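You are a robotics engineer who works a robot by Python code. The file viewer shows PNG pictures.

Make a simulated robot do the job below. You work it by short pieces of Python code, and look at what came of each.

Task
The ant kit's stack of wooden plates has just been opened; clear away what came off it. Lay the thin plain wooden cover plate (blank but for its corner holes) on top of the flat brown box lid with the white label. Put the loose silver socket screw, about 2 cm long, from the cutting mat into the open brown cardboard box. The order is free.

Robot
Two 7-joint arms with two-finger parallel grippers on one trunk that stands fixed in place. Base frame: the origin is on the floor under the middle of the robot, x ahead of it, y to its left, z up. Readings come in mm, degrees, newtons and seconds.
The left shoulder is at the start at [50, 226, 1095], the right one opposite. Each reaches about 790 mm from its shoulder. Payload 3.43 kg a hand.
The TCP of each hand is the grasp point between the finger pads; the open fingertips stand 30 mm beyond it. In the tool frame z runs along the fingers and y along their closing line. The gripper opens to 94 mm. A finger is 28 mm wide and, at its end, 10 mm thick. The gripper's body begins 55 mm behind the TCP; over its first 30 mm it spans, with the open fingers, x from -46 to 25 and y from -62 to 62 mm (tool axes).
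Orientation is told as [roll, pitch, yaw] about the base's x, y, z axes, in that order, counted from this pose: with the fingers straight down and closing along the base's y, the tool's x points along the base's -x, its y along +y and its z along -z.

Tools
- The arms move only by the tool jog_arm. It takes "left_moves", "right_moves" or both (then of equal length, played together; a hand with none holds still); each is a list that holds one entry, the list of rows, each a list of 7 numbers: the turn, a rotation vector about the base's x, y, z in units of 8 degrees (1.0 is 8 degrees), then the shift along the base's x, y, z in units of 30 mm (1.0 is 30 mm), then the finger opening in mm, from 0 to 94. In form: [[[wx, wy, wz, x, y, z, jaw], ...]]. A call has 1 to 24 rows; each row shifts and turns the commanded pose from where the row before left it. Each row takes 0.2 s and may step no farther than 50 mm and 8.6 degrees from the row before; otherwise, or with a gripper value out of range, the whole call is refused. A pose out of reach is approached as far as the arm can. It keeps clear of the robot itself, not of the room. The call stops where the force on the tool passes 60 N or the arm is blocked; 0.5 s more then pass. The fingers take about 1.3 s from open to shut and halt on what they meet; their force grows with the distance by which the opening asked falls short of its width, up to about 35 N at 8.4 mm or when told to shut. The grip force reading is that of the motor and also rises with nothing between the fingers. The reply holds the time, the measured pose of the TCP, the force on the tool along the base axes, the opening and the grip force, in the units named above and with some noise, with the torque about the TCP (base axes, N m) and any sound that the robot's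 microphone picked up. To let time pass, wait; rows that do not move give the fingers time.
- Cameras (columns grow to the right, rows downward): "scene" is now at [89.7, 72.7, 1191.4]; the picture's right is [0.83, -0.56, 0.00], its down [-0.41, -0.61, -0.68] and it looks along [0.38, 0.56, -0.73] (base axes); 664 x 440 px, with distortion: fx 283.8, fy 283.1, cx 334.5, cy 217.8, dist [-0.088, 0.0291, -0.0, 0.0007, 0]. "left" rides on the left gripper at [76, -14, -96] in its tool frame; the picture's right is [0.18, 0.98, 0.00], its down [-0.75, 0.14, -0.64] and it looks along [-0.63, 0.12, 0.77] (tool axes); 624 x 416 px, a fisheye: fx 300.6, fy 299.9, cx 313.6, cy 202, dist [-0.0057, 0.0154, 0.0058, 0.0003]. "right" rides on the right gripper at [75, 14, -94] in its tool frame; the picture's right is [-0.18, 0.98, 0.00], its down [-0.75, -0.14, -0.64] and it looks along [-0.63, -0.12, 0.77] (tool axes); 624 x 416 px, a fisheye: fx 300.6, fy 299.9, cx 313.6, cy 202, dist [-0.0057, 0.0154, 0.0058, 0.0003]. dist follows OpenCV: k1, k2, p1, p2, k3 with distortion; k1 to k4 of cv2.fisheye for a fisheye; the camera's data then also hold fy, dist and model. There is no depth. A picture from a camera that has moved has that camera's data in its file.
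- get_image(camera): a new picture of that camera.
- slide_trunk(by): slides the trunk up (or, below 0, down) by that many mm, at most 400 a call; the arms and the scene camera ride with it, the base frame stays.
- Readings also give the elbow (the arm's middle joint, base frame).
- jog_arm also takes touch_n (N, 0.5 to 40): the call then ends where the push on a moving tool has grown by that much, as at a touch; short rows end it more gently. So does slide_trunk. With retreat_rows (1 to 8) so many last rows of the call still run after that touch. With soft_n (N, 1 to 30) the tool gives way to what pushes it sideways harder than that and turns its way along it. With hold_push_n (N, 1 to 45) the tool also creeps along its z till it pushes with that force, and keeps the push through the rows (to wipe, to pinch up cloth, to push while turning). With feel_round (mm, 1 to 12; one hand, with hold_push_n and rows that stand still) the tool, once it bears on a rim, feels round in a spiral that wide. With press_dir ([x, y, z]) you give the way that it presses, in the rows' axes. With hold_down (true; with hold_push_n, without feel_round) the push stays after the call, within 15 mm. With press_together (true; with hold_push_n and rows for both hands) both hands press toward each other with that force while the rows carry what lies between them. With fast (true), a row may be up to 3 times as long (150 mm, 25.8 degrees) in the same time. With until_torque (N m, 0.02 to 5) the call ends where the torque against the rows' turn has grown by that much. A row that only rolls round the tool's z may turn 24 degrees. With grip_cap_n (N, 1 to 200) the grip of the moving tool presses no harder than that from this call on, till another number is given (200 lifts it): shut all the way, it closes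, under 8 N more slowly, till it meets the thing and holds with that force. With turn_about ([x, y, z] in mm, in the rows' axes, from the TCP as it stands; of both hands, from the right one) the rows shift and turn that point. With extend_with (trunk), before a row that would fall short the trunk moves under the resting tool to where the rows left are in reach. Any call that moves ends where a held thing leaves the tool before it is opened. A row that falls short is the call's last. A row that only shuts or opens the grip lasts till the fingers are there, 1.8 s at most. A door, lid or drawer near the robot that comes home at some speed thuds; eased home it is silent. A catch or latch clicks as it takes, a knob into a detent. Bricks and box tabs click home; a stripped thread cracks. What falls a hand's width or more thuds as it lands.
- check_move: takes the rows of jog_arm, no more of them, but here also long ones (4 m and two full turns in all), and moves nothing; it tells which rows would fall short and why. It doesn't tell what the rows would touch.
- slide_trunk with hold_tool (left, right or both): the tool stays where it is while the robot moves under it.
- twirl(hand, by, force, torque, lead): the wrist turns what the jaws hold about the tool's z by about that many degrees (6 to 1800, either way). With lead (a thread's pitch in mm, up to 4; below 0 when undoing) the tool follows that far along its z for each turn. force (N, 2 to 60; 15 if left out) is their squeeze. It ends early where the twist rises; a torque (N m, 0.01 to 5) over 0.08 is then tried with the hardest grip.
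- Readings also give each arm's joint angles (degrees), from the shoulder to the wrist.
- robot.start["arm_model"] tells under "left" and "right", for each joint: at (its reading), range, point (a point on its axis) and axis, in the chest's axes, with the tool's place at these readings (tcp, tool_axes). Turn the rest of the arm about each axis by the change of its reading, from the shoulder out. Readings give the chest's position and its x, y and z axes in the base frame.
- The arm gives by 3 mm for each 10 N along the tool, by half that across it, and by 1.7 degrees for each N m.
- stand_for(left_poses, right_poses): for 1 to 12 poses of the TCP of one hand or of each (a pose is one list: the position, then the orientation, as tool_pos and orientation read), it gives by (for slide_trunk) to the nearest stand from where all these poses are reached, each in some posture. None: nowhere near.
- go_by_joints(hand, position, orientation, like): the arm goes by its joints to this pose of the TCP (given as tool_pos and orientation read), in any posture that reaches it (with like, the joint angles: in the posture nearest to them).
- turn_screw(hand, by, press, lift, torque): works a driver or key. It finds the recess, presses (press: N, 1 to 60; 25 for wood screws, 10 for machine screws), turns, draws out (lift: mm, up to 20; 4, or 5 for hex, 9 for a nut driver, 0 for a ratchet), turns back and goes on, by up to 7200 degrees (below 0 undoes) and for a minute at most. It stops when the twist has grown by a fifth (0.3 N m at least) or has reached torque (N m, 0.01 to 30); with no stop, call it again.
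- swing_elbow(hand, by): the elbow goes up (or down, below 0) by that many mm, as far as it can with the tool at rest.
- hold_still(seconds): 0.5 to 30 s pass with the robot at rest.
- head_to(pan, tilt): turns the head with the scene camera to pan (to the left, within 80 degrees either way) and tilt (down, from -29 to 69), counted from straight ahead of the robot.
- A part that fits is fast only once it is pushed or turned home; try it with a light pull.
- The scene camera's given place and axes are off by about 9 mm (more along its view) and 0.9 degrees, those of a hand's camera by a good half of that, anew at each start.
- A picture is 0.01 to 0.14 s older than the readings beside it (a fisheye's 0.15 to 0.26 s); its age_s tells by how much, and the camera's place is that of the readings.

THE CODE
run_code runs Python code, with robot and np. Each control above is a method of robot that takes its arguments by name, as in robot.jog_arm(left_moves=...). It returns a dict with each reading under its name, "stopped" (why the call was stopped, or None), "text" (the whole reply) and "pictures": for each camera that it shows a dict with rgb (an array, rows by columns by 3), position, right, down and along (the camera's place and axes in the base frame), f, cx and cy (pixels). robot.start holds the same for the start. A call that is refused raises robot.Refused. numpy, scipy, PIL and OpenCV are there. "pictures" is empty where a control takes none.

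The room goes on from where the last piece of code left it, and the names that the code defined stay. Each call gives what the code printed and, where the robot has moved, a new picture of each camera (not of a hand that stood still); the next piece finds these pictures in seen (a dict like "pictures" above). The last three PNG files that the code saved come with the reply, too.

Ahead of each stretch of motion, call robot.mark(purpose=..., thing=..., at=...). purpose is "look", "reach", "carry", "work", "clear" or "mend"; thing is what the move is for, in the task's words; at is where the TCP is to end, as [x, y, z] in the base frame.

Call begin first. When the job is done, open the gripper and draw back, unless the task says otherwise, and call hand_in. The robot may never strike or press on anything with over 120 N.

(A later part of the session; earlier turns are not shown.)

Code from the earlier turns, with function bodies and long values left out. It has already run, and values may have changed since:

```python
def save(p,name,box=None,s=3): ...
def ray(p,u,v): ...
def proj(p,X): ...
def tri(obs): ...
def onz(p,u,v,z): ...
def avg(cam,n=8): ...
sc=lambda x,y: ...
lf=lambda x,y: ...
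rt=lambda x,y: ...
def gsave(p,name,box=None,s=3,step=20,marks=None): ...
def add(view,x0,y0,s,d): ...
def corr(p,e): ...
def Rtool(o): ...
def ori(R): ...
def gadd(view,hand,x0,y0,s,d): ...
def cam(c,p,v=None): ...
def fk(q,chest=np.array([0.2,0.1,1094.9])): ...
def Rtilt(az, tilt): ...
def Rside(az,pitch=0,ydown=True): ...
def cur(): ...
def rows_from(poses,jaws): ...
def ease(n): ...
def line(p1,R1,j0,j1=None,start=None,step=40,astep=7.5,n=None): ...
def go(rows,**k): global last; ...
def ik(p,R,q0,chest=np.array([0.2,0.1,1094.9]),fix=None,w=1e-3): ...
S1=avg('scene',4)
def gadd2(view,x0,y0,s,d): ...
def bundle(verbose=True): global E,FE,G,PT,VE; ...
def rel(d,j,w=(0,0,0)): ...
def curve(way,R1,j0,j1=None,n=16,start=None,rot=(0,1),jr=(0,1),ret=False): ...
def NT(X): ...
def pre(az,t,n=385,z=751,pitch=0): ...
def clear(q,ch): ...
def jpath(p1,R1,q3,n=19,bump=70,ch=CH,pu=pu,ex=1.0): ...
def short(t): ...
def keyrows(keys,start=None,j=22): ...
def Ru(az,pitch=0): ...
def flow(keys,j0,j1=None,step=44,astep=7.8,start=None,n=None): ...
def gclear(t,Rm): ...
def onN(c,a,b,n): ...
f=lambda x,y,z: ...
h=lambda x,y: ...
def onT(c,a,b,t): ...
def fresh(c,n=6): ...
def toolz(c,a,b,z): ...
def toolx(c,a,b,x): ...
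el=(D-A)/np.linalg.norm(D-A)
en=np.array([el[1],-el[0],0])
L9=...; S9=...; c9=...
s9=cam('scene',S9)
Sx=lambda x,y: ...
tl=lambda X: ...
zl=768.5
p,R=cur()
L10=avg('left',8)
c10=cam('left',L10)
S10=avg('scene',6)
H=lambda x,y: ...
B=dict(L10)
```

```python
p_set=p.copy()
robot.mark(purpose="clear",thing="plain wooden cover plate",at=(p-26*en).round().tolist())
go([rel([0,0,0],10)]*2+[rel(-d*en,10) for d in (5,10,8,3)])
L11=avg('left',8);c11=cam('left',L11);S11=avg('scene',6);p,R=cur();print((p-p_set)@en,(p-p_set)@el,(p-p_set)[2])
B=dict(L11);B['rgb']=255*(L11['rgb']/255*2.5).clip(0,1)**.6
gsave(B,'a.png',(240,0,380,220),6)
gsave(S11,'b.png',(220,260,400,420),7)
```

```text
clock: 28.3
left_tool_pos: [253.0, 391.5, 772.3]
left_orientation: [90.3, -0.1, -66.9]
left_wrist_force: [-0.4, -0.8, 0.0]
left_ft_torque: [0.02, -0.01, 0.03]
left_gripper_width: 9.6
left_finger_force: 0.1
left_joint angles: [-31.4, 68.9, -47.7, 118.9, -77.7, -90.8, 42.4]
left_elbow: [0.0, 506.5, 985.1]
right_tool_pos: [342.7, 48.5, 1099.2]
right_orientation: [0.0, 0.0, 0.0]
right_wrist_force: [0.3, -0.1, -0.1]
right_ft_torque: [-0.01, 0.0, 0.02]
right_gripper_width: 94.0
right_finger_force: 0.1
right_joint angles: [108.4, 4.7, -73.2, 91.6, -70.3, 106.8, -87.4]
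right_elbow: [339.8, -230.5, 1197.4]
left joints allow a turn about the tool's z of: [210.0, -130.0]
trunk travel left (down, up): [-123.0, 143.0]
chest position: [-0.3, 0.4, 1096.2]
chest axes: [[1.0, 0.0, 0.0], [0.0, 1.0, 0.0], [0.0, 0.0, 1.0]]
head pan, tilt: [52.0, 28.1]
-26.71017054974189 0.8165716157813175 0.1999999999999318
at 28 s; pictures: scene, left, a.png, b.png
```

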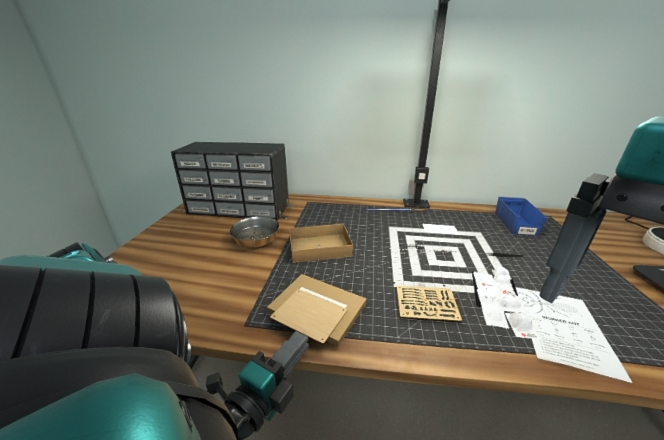

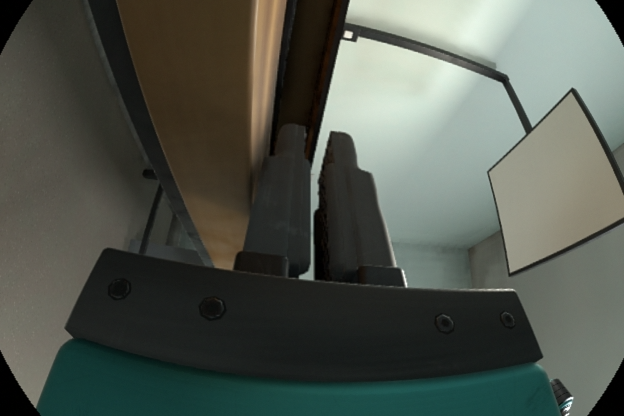

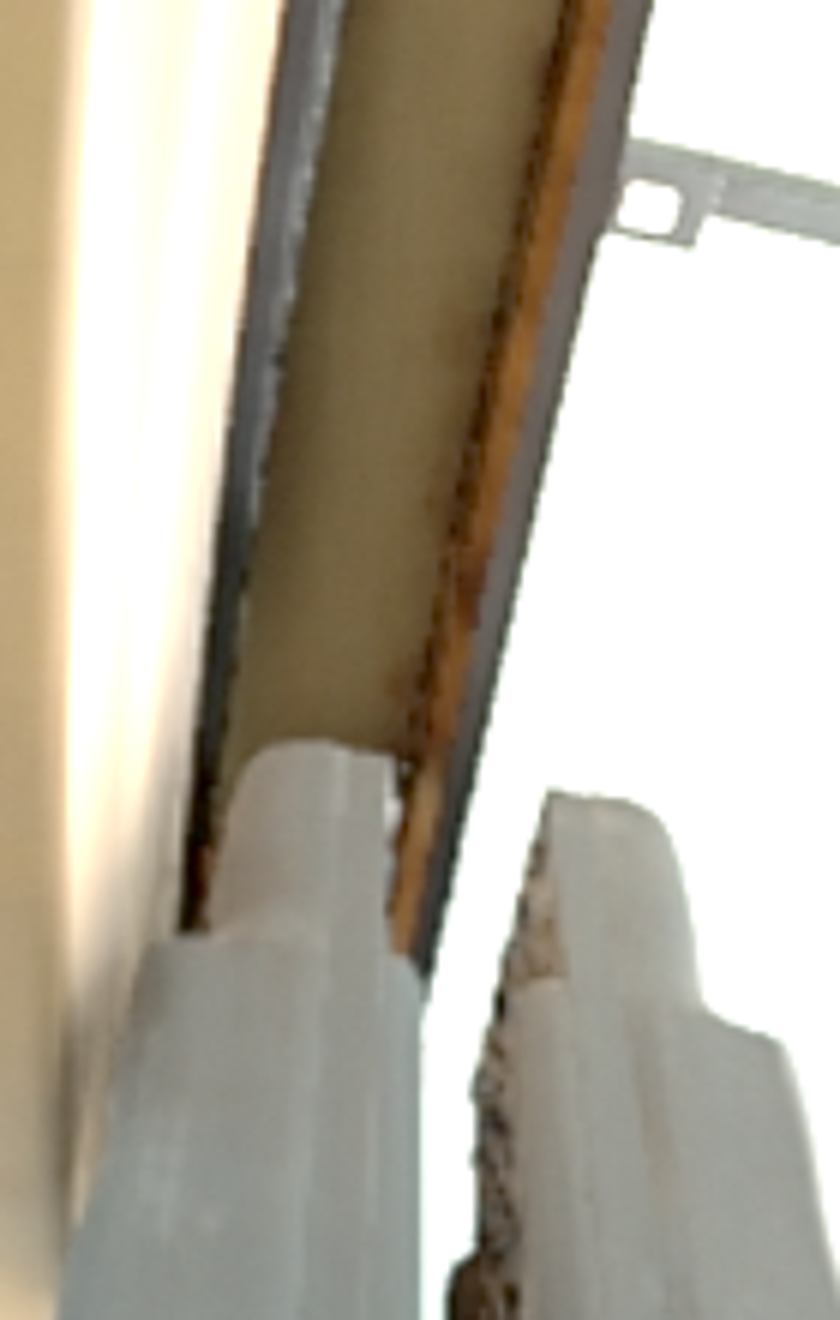

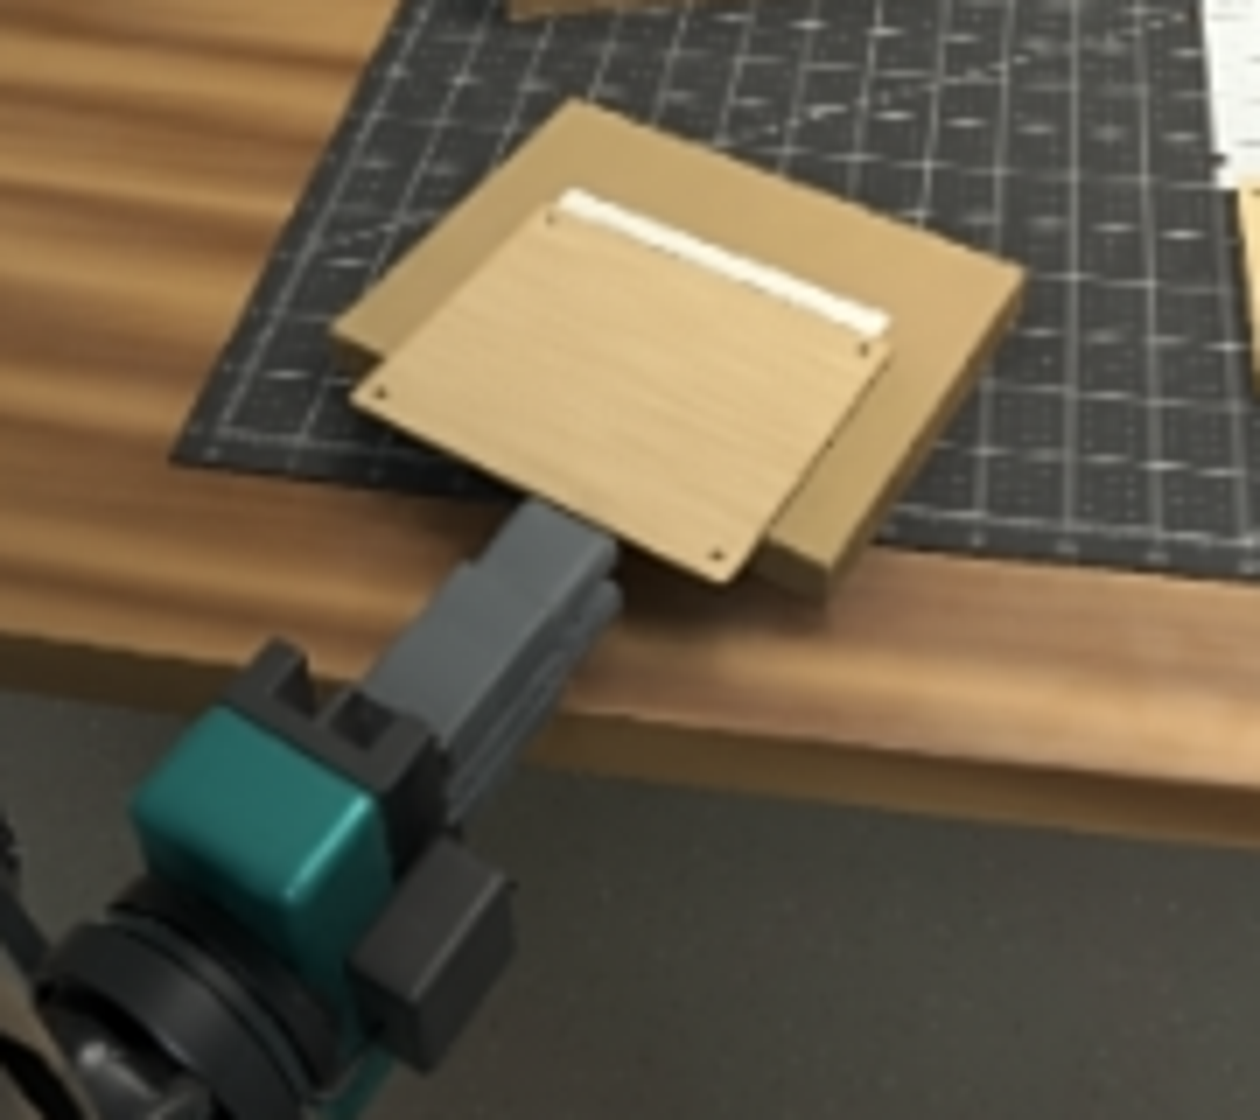

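```python
H=lambda x,y:(240+x/6-.5,y/6-.5)
pt,pbm=toolz(c11,*H(560,400),40),toolz(c11,*H(528,400),40)
f1,f2=toolz(c11,*H(394,760),29.5),toolz(c11,*H(305,741),29.5)
up=(pt[1]+pbm[1])/2-(f1[1]+f2[1])/2;print(pt,pbm,f1,f2,up)
assert 6<up<11
Z=np.array([0,0,1.])
rows=[rel(.5*up*Z+5*el+1*en,10),rel(.5*up*Z+5*el+3*en,10)]+[rel(d*en,10) for d in (4,5,5,5,4,2)]
print(robot.check_move(left_moves=[rows])['text'])
robot.mark(purpose="work",thing="plain wooden cover plate",at=(p+up*Z+10*el+29*en).round().tolist())
go(rows,touch_n=4)
L12=avg('left',8);c12=cam('left',L12);S12=avg('scene',6);p,R=cur();print((p-p_set)@en,(p-p_set)@el,(p-p_set)[2])
B=dict(L12);B['rgb']=255*(L12['rgb']/255*2.5).clip(0,1)**.6
gsave(B,'a.png',(220,0,380,220),6)
gsave(S12,'b.png',(220,260,400,420),7)
```

```text
[39.2  0.8 40. ] [38.7 -1.5 40. ] [12.8 -6.5 29.5] [ 13.3 -13.1  29.5] 9.450000000000001
every row is in reach
clock: 30.4
left_tool_pos: [277.3, 413.3, 780.9]
left_orientation: [90.3, -0.1, -66.8]
left_wrist_force: [-0.4, -0.2, 0.1]
left_ft_torque: [0.03, -0.04, -0.01]
left_gripper_width: 9.6
left_finger_force: 0.1
left_joint angles: [-30.1, 73.0, -45.0, 118.9, -73.2, -88.4, 44.5]
left_elbow: [11.8, 511.0, 1001.6]
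right_tool_pos: [342.8, 48.5, 1099.2]
right_orientation: [0.0, 0.0, 0.0]
right_wrist_force: [0.6, 0.4, 0.6]
right_ft_torque: [0.01, 0.02, 0.01]
right_gripper_width: 94.0
right_finger_force: 0.1
right_joint angles: [108.4, 4.7, -73.3, 91.6, -70.4, 106.8, -87.4]
right_elbow: [339.8, -230.5, 1197.4]
left joints allow a turn about the tool's z of: [210.0, -130.0]
trunk travel left (down, up): [-123.0, 143.0]
chest position: [-0.3, 0.4, 1096.2]
chest axes: [[1.0, 0.0, 0.0], [0.0, 1.0, 0.0], [0.0, 0.0, 1.0]]
head pan, tilt: [52.0, 28.1]
4.182467551229091 11.370002866442746 8.799999999999955
at 30 s; pictures: scene, left, a.png, b.png
```

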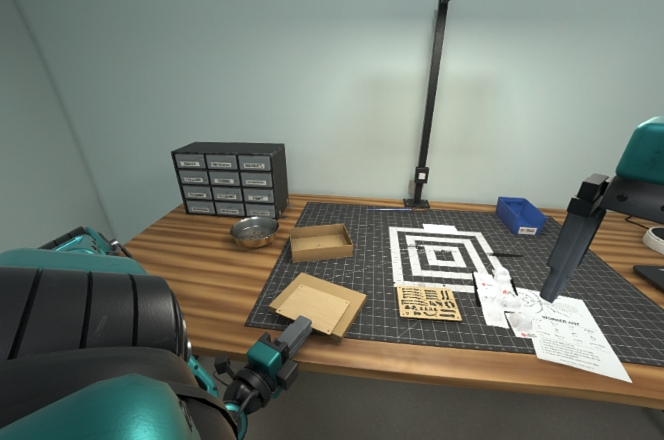

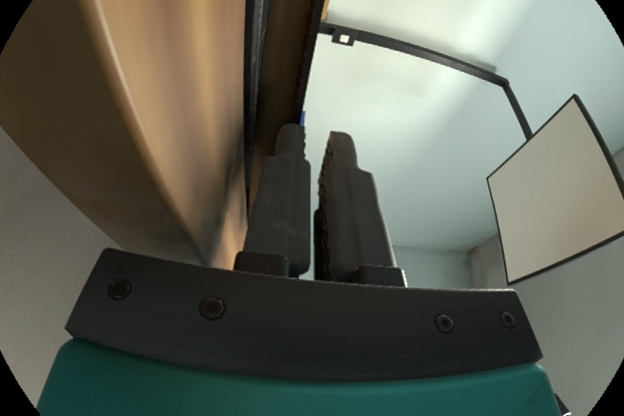

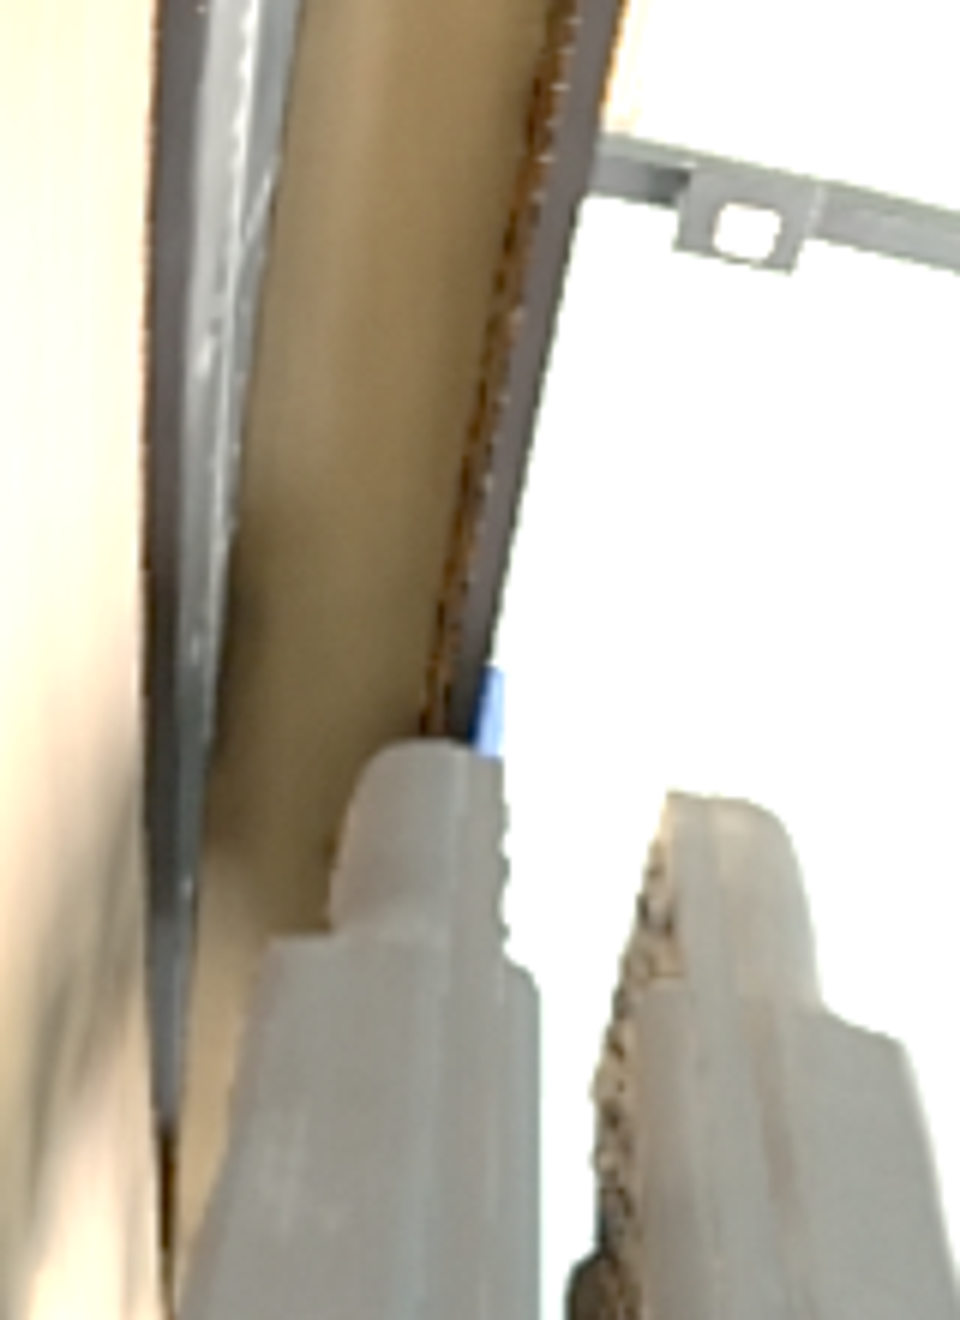

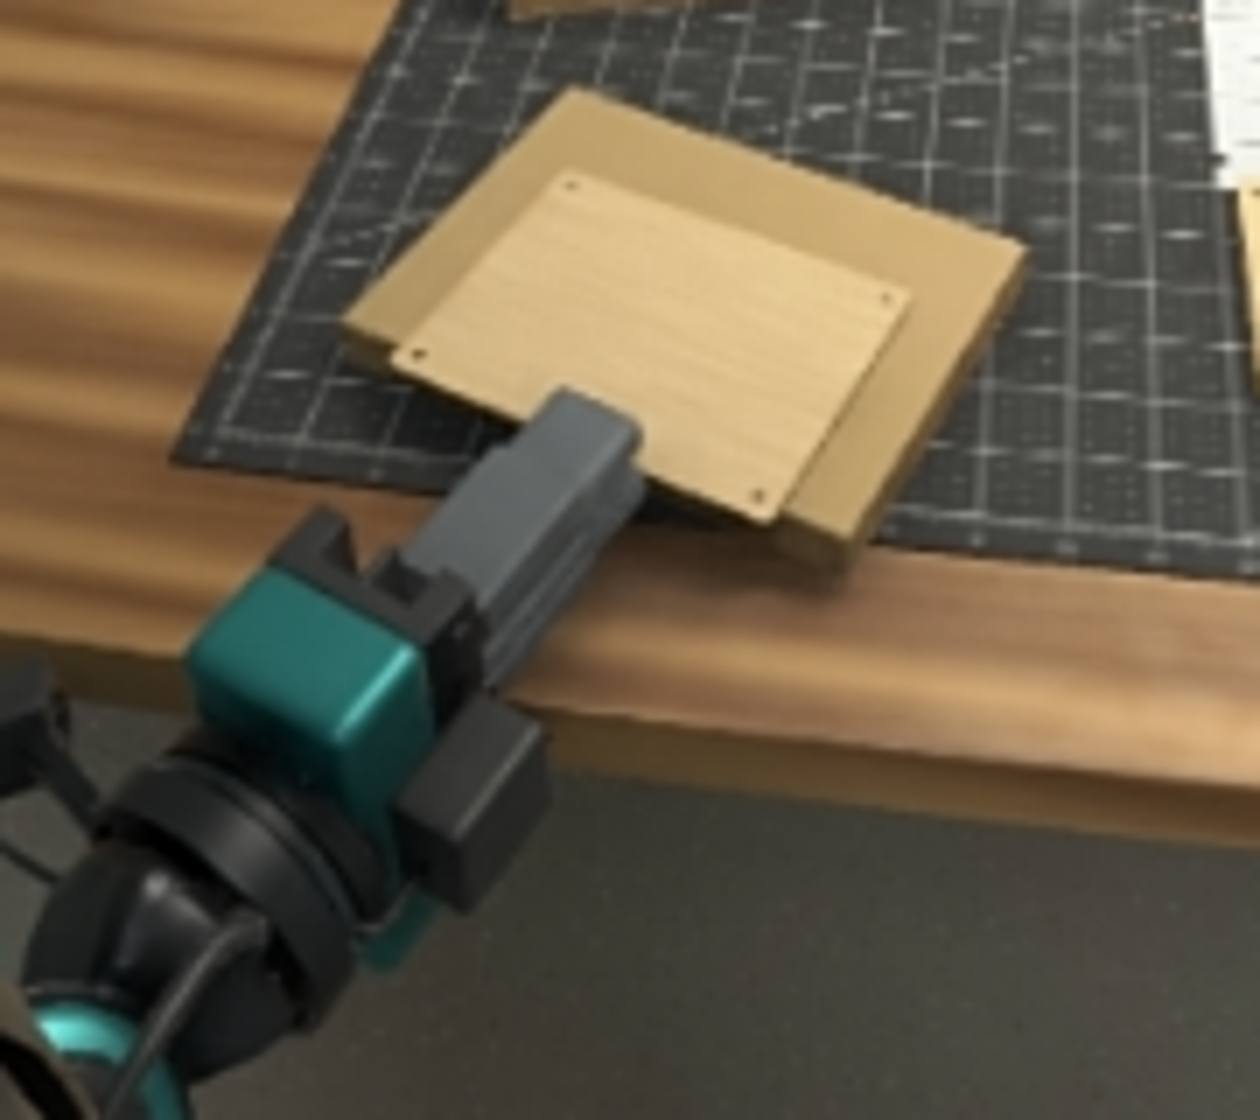

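```python
s12=cam('scene',S12)
old={k:onz(s12,*Sx(*xy),770) for k,xy in dict(a=(829,572),b=(1030,272),c=(574,97),d=(329,330)).items()}
new={k:onz(s12,*Sx(*xy),770) for k,xy in dict(a=(851,542),b=(1032,249),c=(572,86),d=(339,322)).items()}
pl={k:onz(s12,*Sx(*xy),773) for k,xy in dict(nl=(388,361),nr=(769,524),fr=(914,291),fl=(567,168)).items()}
for k in old: print(k,(new[k]-old[k]).round(1))
ang=lambda q:np.degrees(np.arctan2(*((q['d']-q['a']+q['c']-q['b'])[1::-1])))
print('turn',ang(new)-ang(old))
e1=new['d']-new['a'];print(np.linalg.norm(e1),np.linalg.norm(new['b']-new['a']));e1/=np.linalg.norm(e1);e2=np.array([e1[1],-e1[0],0])
for k in pl: print(k,((pl[k]-new['a'])@e1).round(1),((pl[k]-new['a'])@e2).round(1))
```

```text
a [11.   4.1  0. ]
b [7.8 7.3 0. ]
c [2.8 5.8 0. ]
d [4.  1.2 0. ]
turn 2.0447307187581174
177.89565836196073 131.0304064643043
nl 152.3 -8.0
nr 21.7 -7.2
fr 23.8 93.3
fl 152.8 91.6
at 30 s; pictures: none, as the robot has not moved
```

```python
pe=p-65*en+[0,0,90]
rows,poses=flow([(p-45*en+[0,0,8],R),(pe,R)],10,step=30)
for r_,(t,_) in zip(rows,poses[1:]): r_[6]=float(np.clip(10+(t[2]-p[2]-6)*1.2,10,94))
print(np.round(rows,2));c=robot.check_move(left_moves=[rows]);print(c['text'])
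if 'every row' in c['text']:
    robot.mark(purpose="clear",thing="plain wooden cover plate",at=pe.round().tolist())
    go(rows)
    S13=avg('scene',8)
    gsave(S13,'a.png',(240,200,520,400),6)
    gsave(S13,'b.png',(285,218,360,268),14)
    Df=dict(S13);Df['rgb']=np.abs(S13['rgb']-S1['rgb'])*3;gsave(Df,'c.png',(160,130,664,400),3)
```

```text
[[ 0.000e+00  0.000e+00  0.000e+00 -2.000e-01 -9.000e-02  4.000e-02
   1.000e+01]
 [ 0.000e+00  0.000e+00  0.000e+00 -5.400e-01 -2.300e-01  1.100e-01
   1.000e+01]
 [ 0.000e+00  0.000e+00  0.000e+00 -5.800e-01 -2.500e-01  5.000e-01
   2.601e+01]
 [ 0.000e+00  0.000e+00  0.000e+00 -3.000e-01 -1.300e-01  7.500e-01
   5.316e+01]
 [ 0.000e+00  0.000e+00  0.000e+00 -1.800e-01 -8.000e-02  8.000e-01
   8.195e+01]
 [ 0.000e+00  0.000e+00  0.000e+00 -1.300e-01 -6.000e-02  5.800e-01
   9.400e+01]
 [ 0.000e+00  0.000e+00  0.000e+00 -5.000e-02 -2.000e-02  2.200e-01
   9.400e+01]]
every row is in reach
clock: 32.2
left_tool_pos: [216.4, 386.3, 871.1]
left_orientation: [90.0, 0.2, -66.9]
left_wrist_force: [0.5, -0.4, -0.3]
left_ft_torque: [-0.02, 0.01, 0.02]
left_gripper_width: 93.6
left_finger_force: 0.0
left_joint angles: [-42.6, 88.9, -49.4, 140.3, -77.1, -108.4, 41.2]
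left_elbow: [44.3, 529.5, 1071.8]
right_tool_pos: [342.7, 48.6, 1099.2]
right_orientation: [0.0, 0.0, 0.0]
right_wrist_force: [0.0, 0.1, 1.3]
right_ft_torque: [-0.03, 0.02, 0.02]
right_gripper_width: 94.0
right_finger_force: 0.1
right_joint angles: [108.4, 4.6, -73.3, 91.6, -70.3, 106.8, -87.4]
right_elbow: [339.8, -230.5, 1197.4]
left joints allow a turn about the tool's z of: [210.0, -130.0]
trunk travel left (down, up): [-123.0, 143.0]
chest position: [-0.3, 0.4, 1096.2]
chest axes: [[1.0, 0.0, 0.0], [0.0, 1.0, 0.0], [0.0, 0.0, 1.0]]
head pan, tilt: [52.0, 28.1]
at 32 s; pictures: scene, left, a.png, b.png, c.png
```

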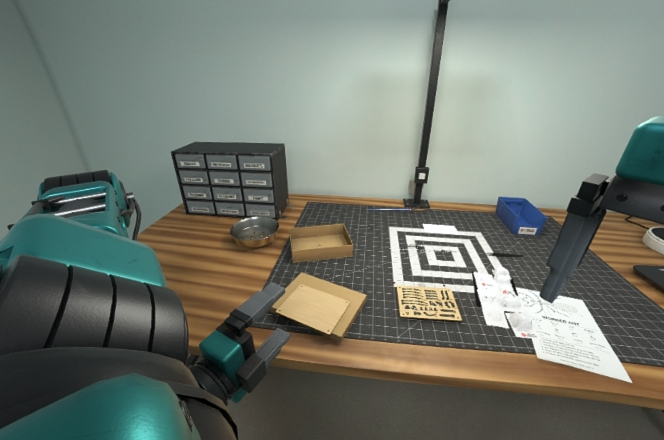

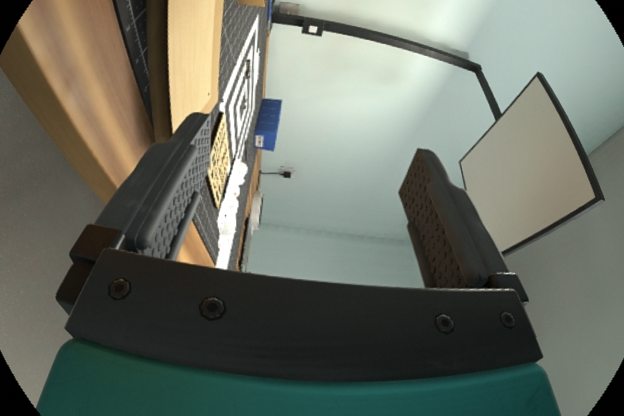

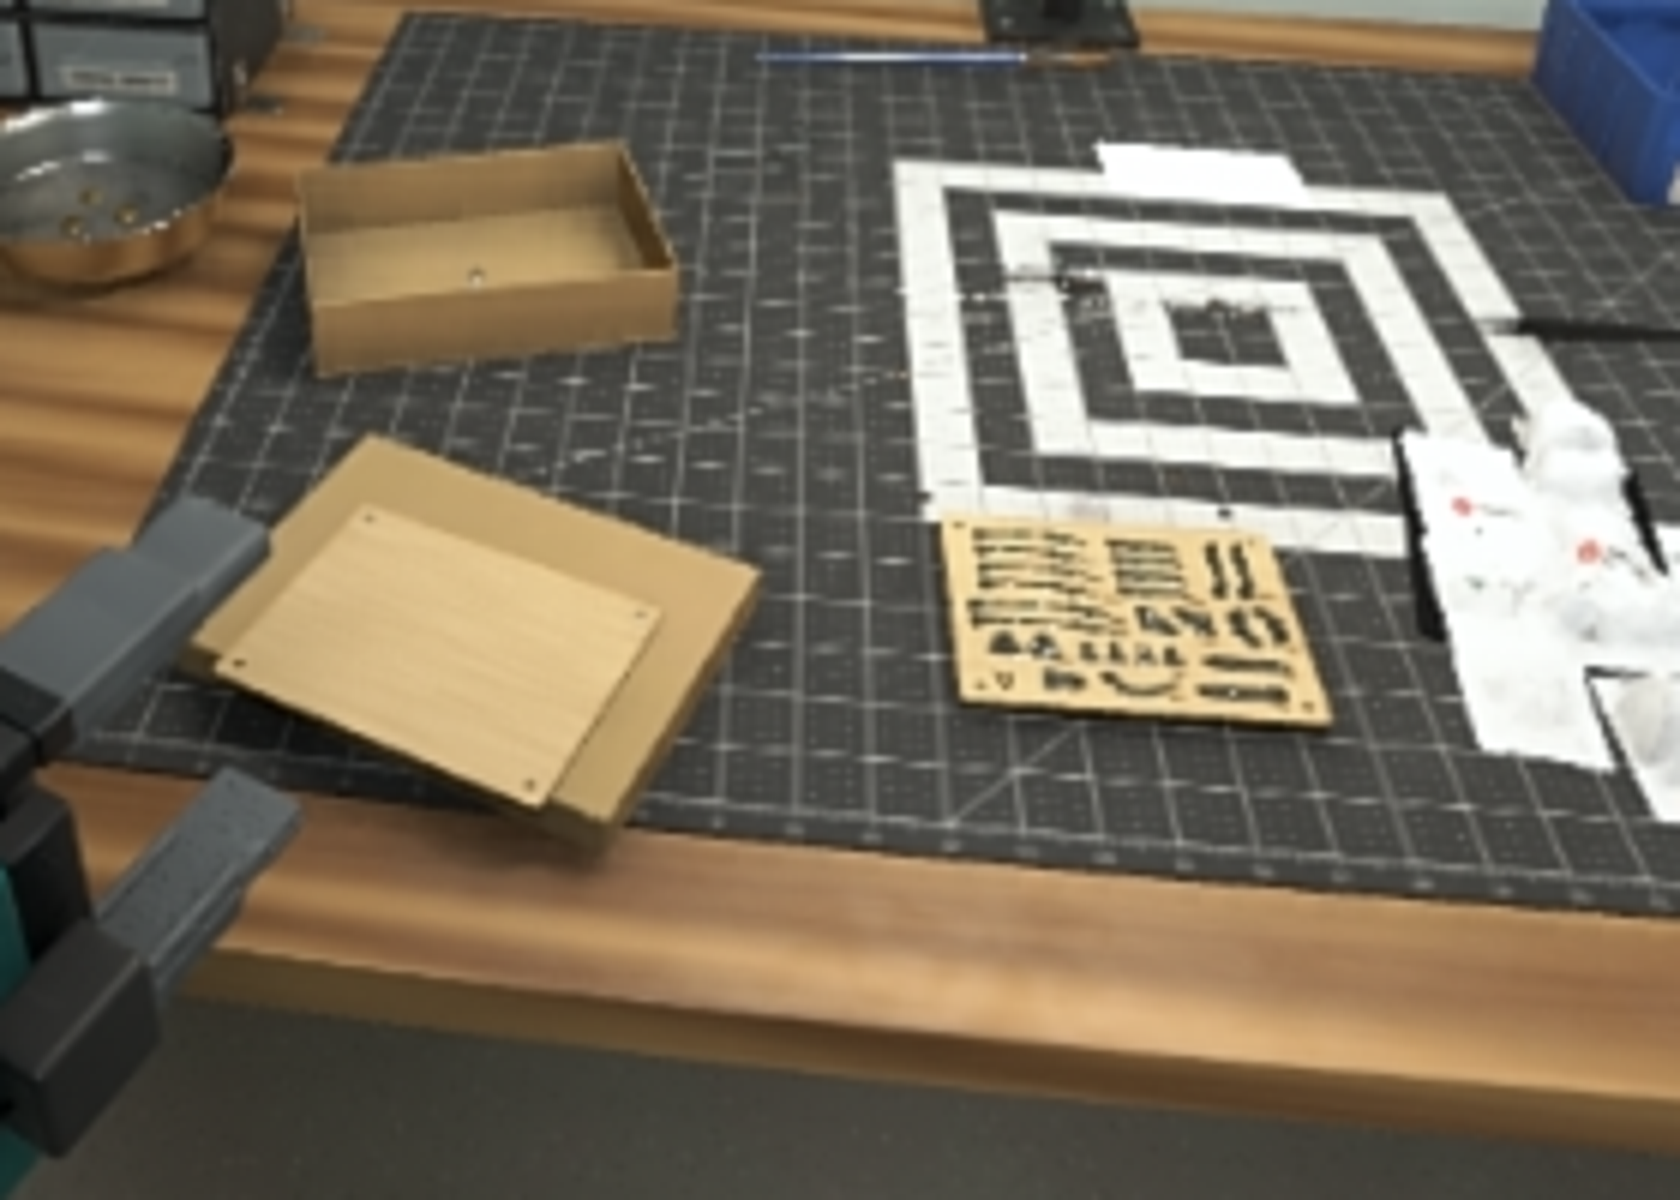

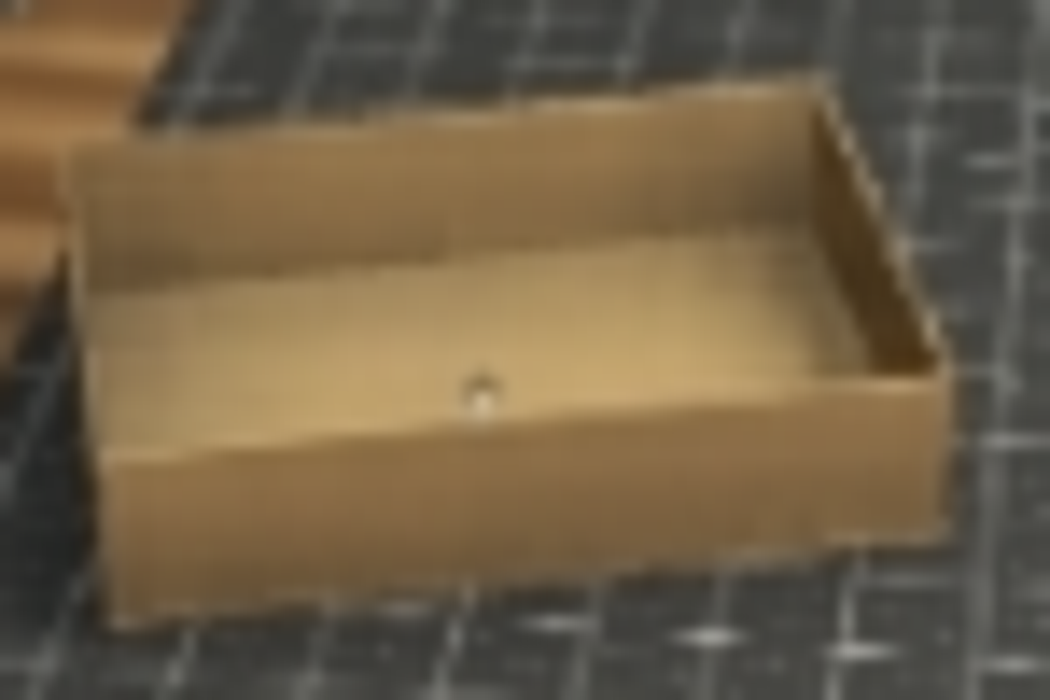

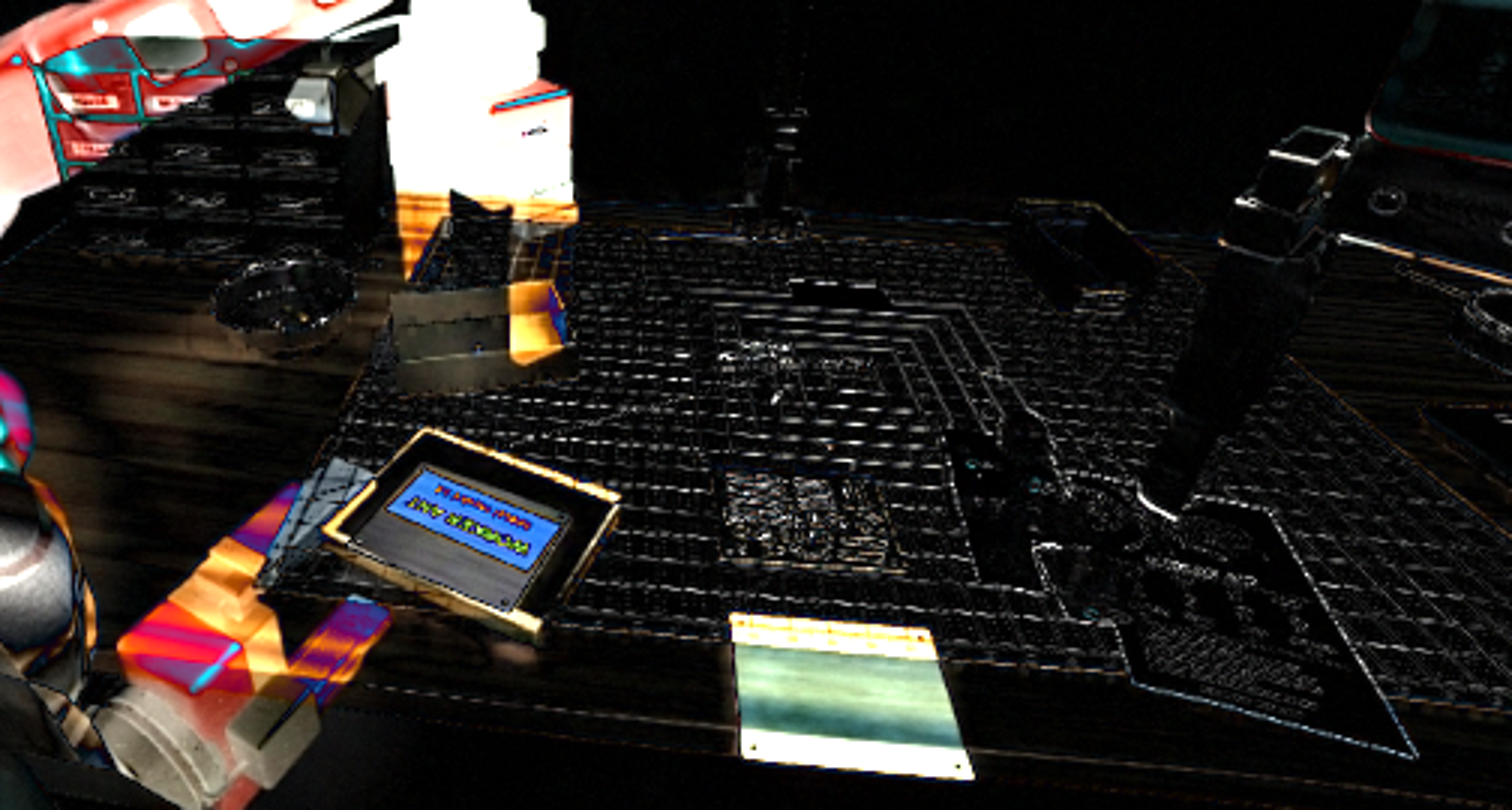

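Request:
hand_in()

```text
Handed in.
```

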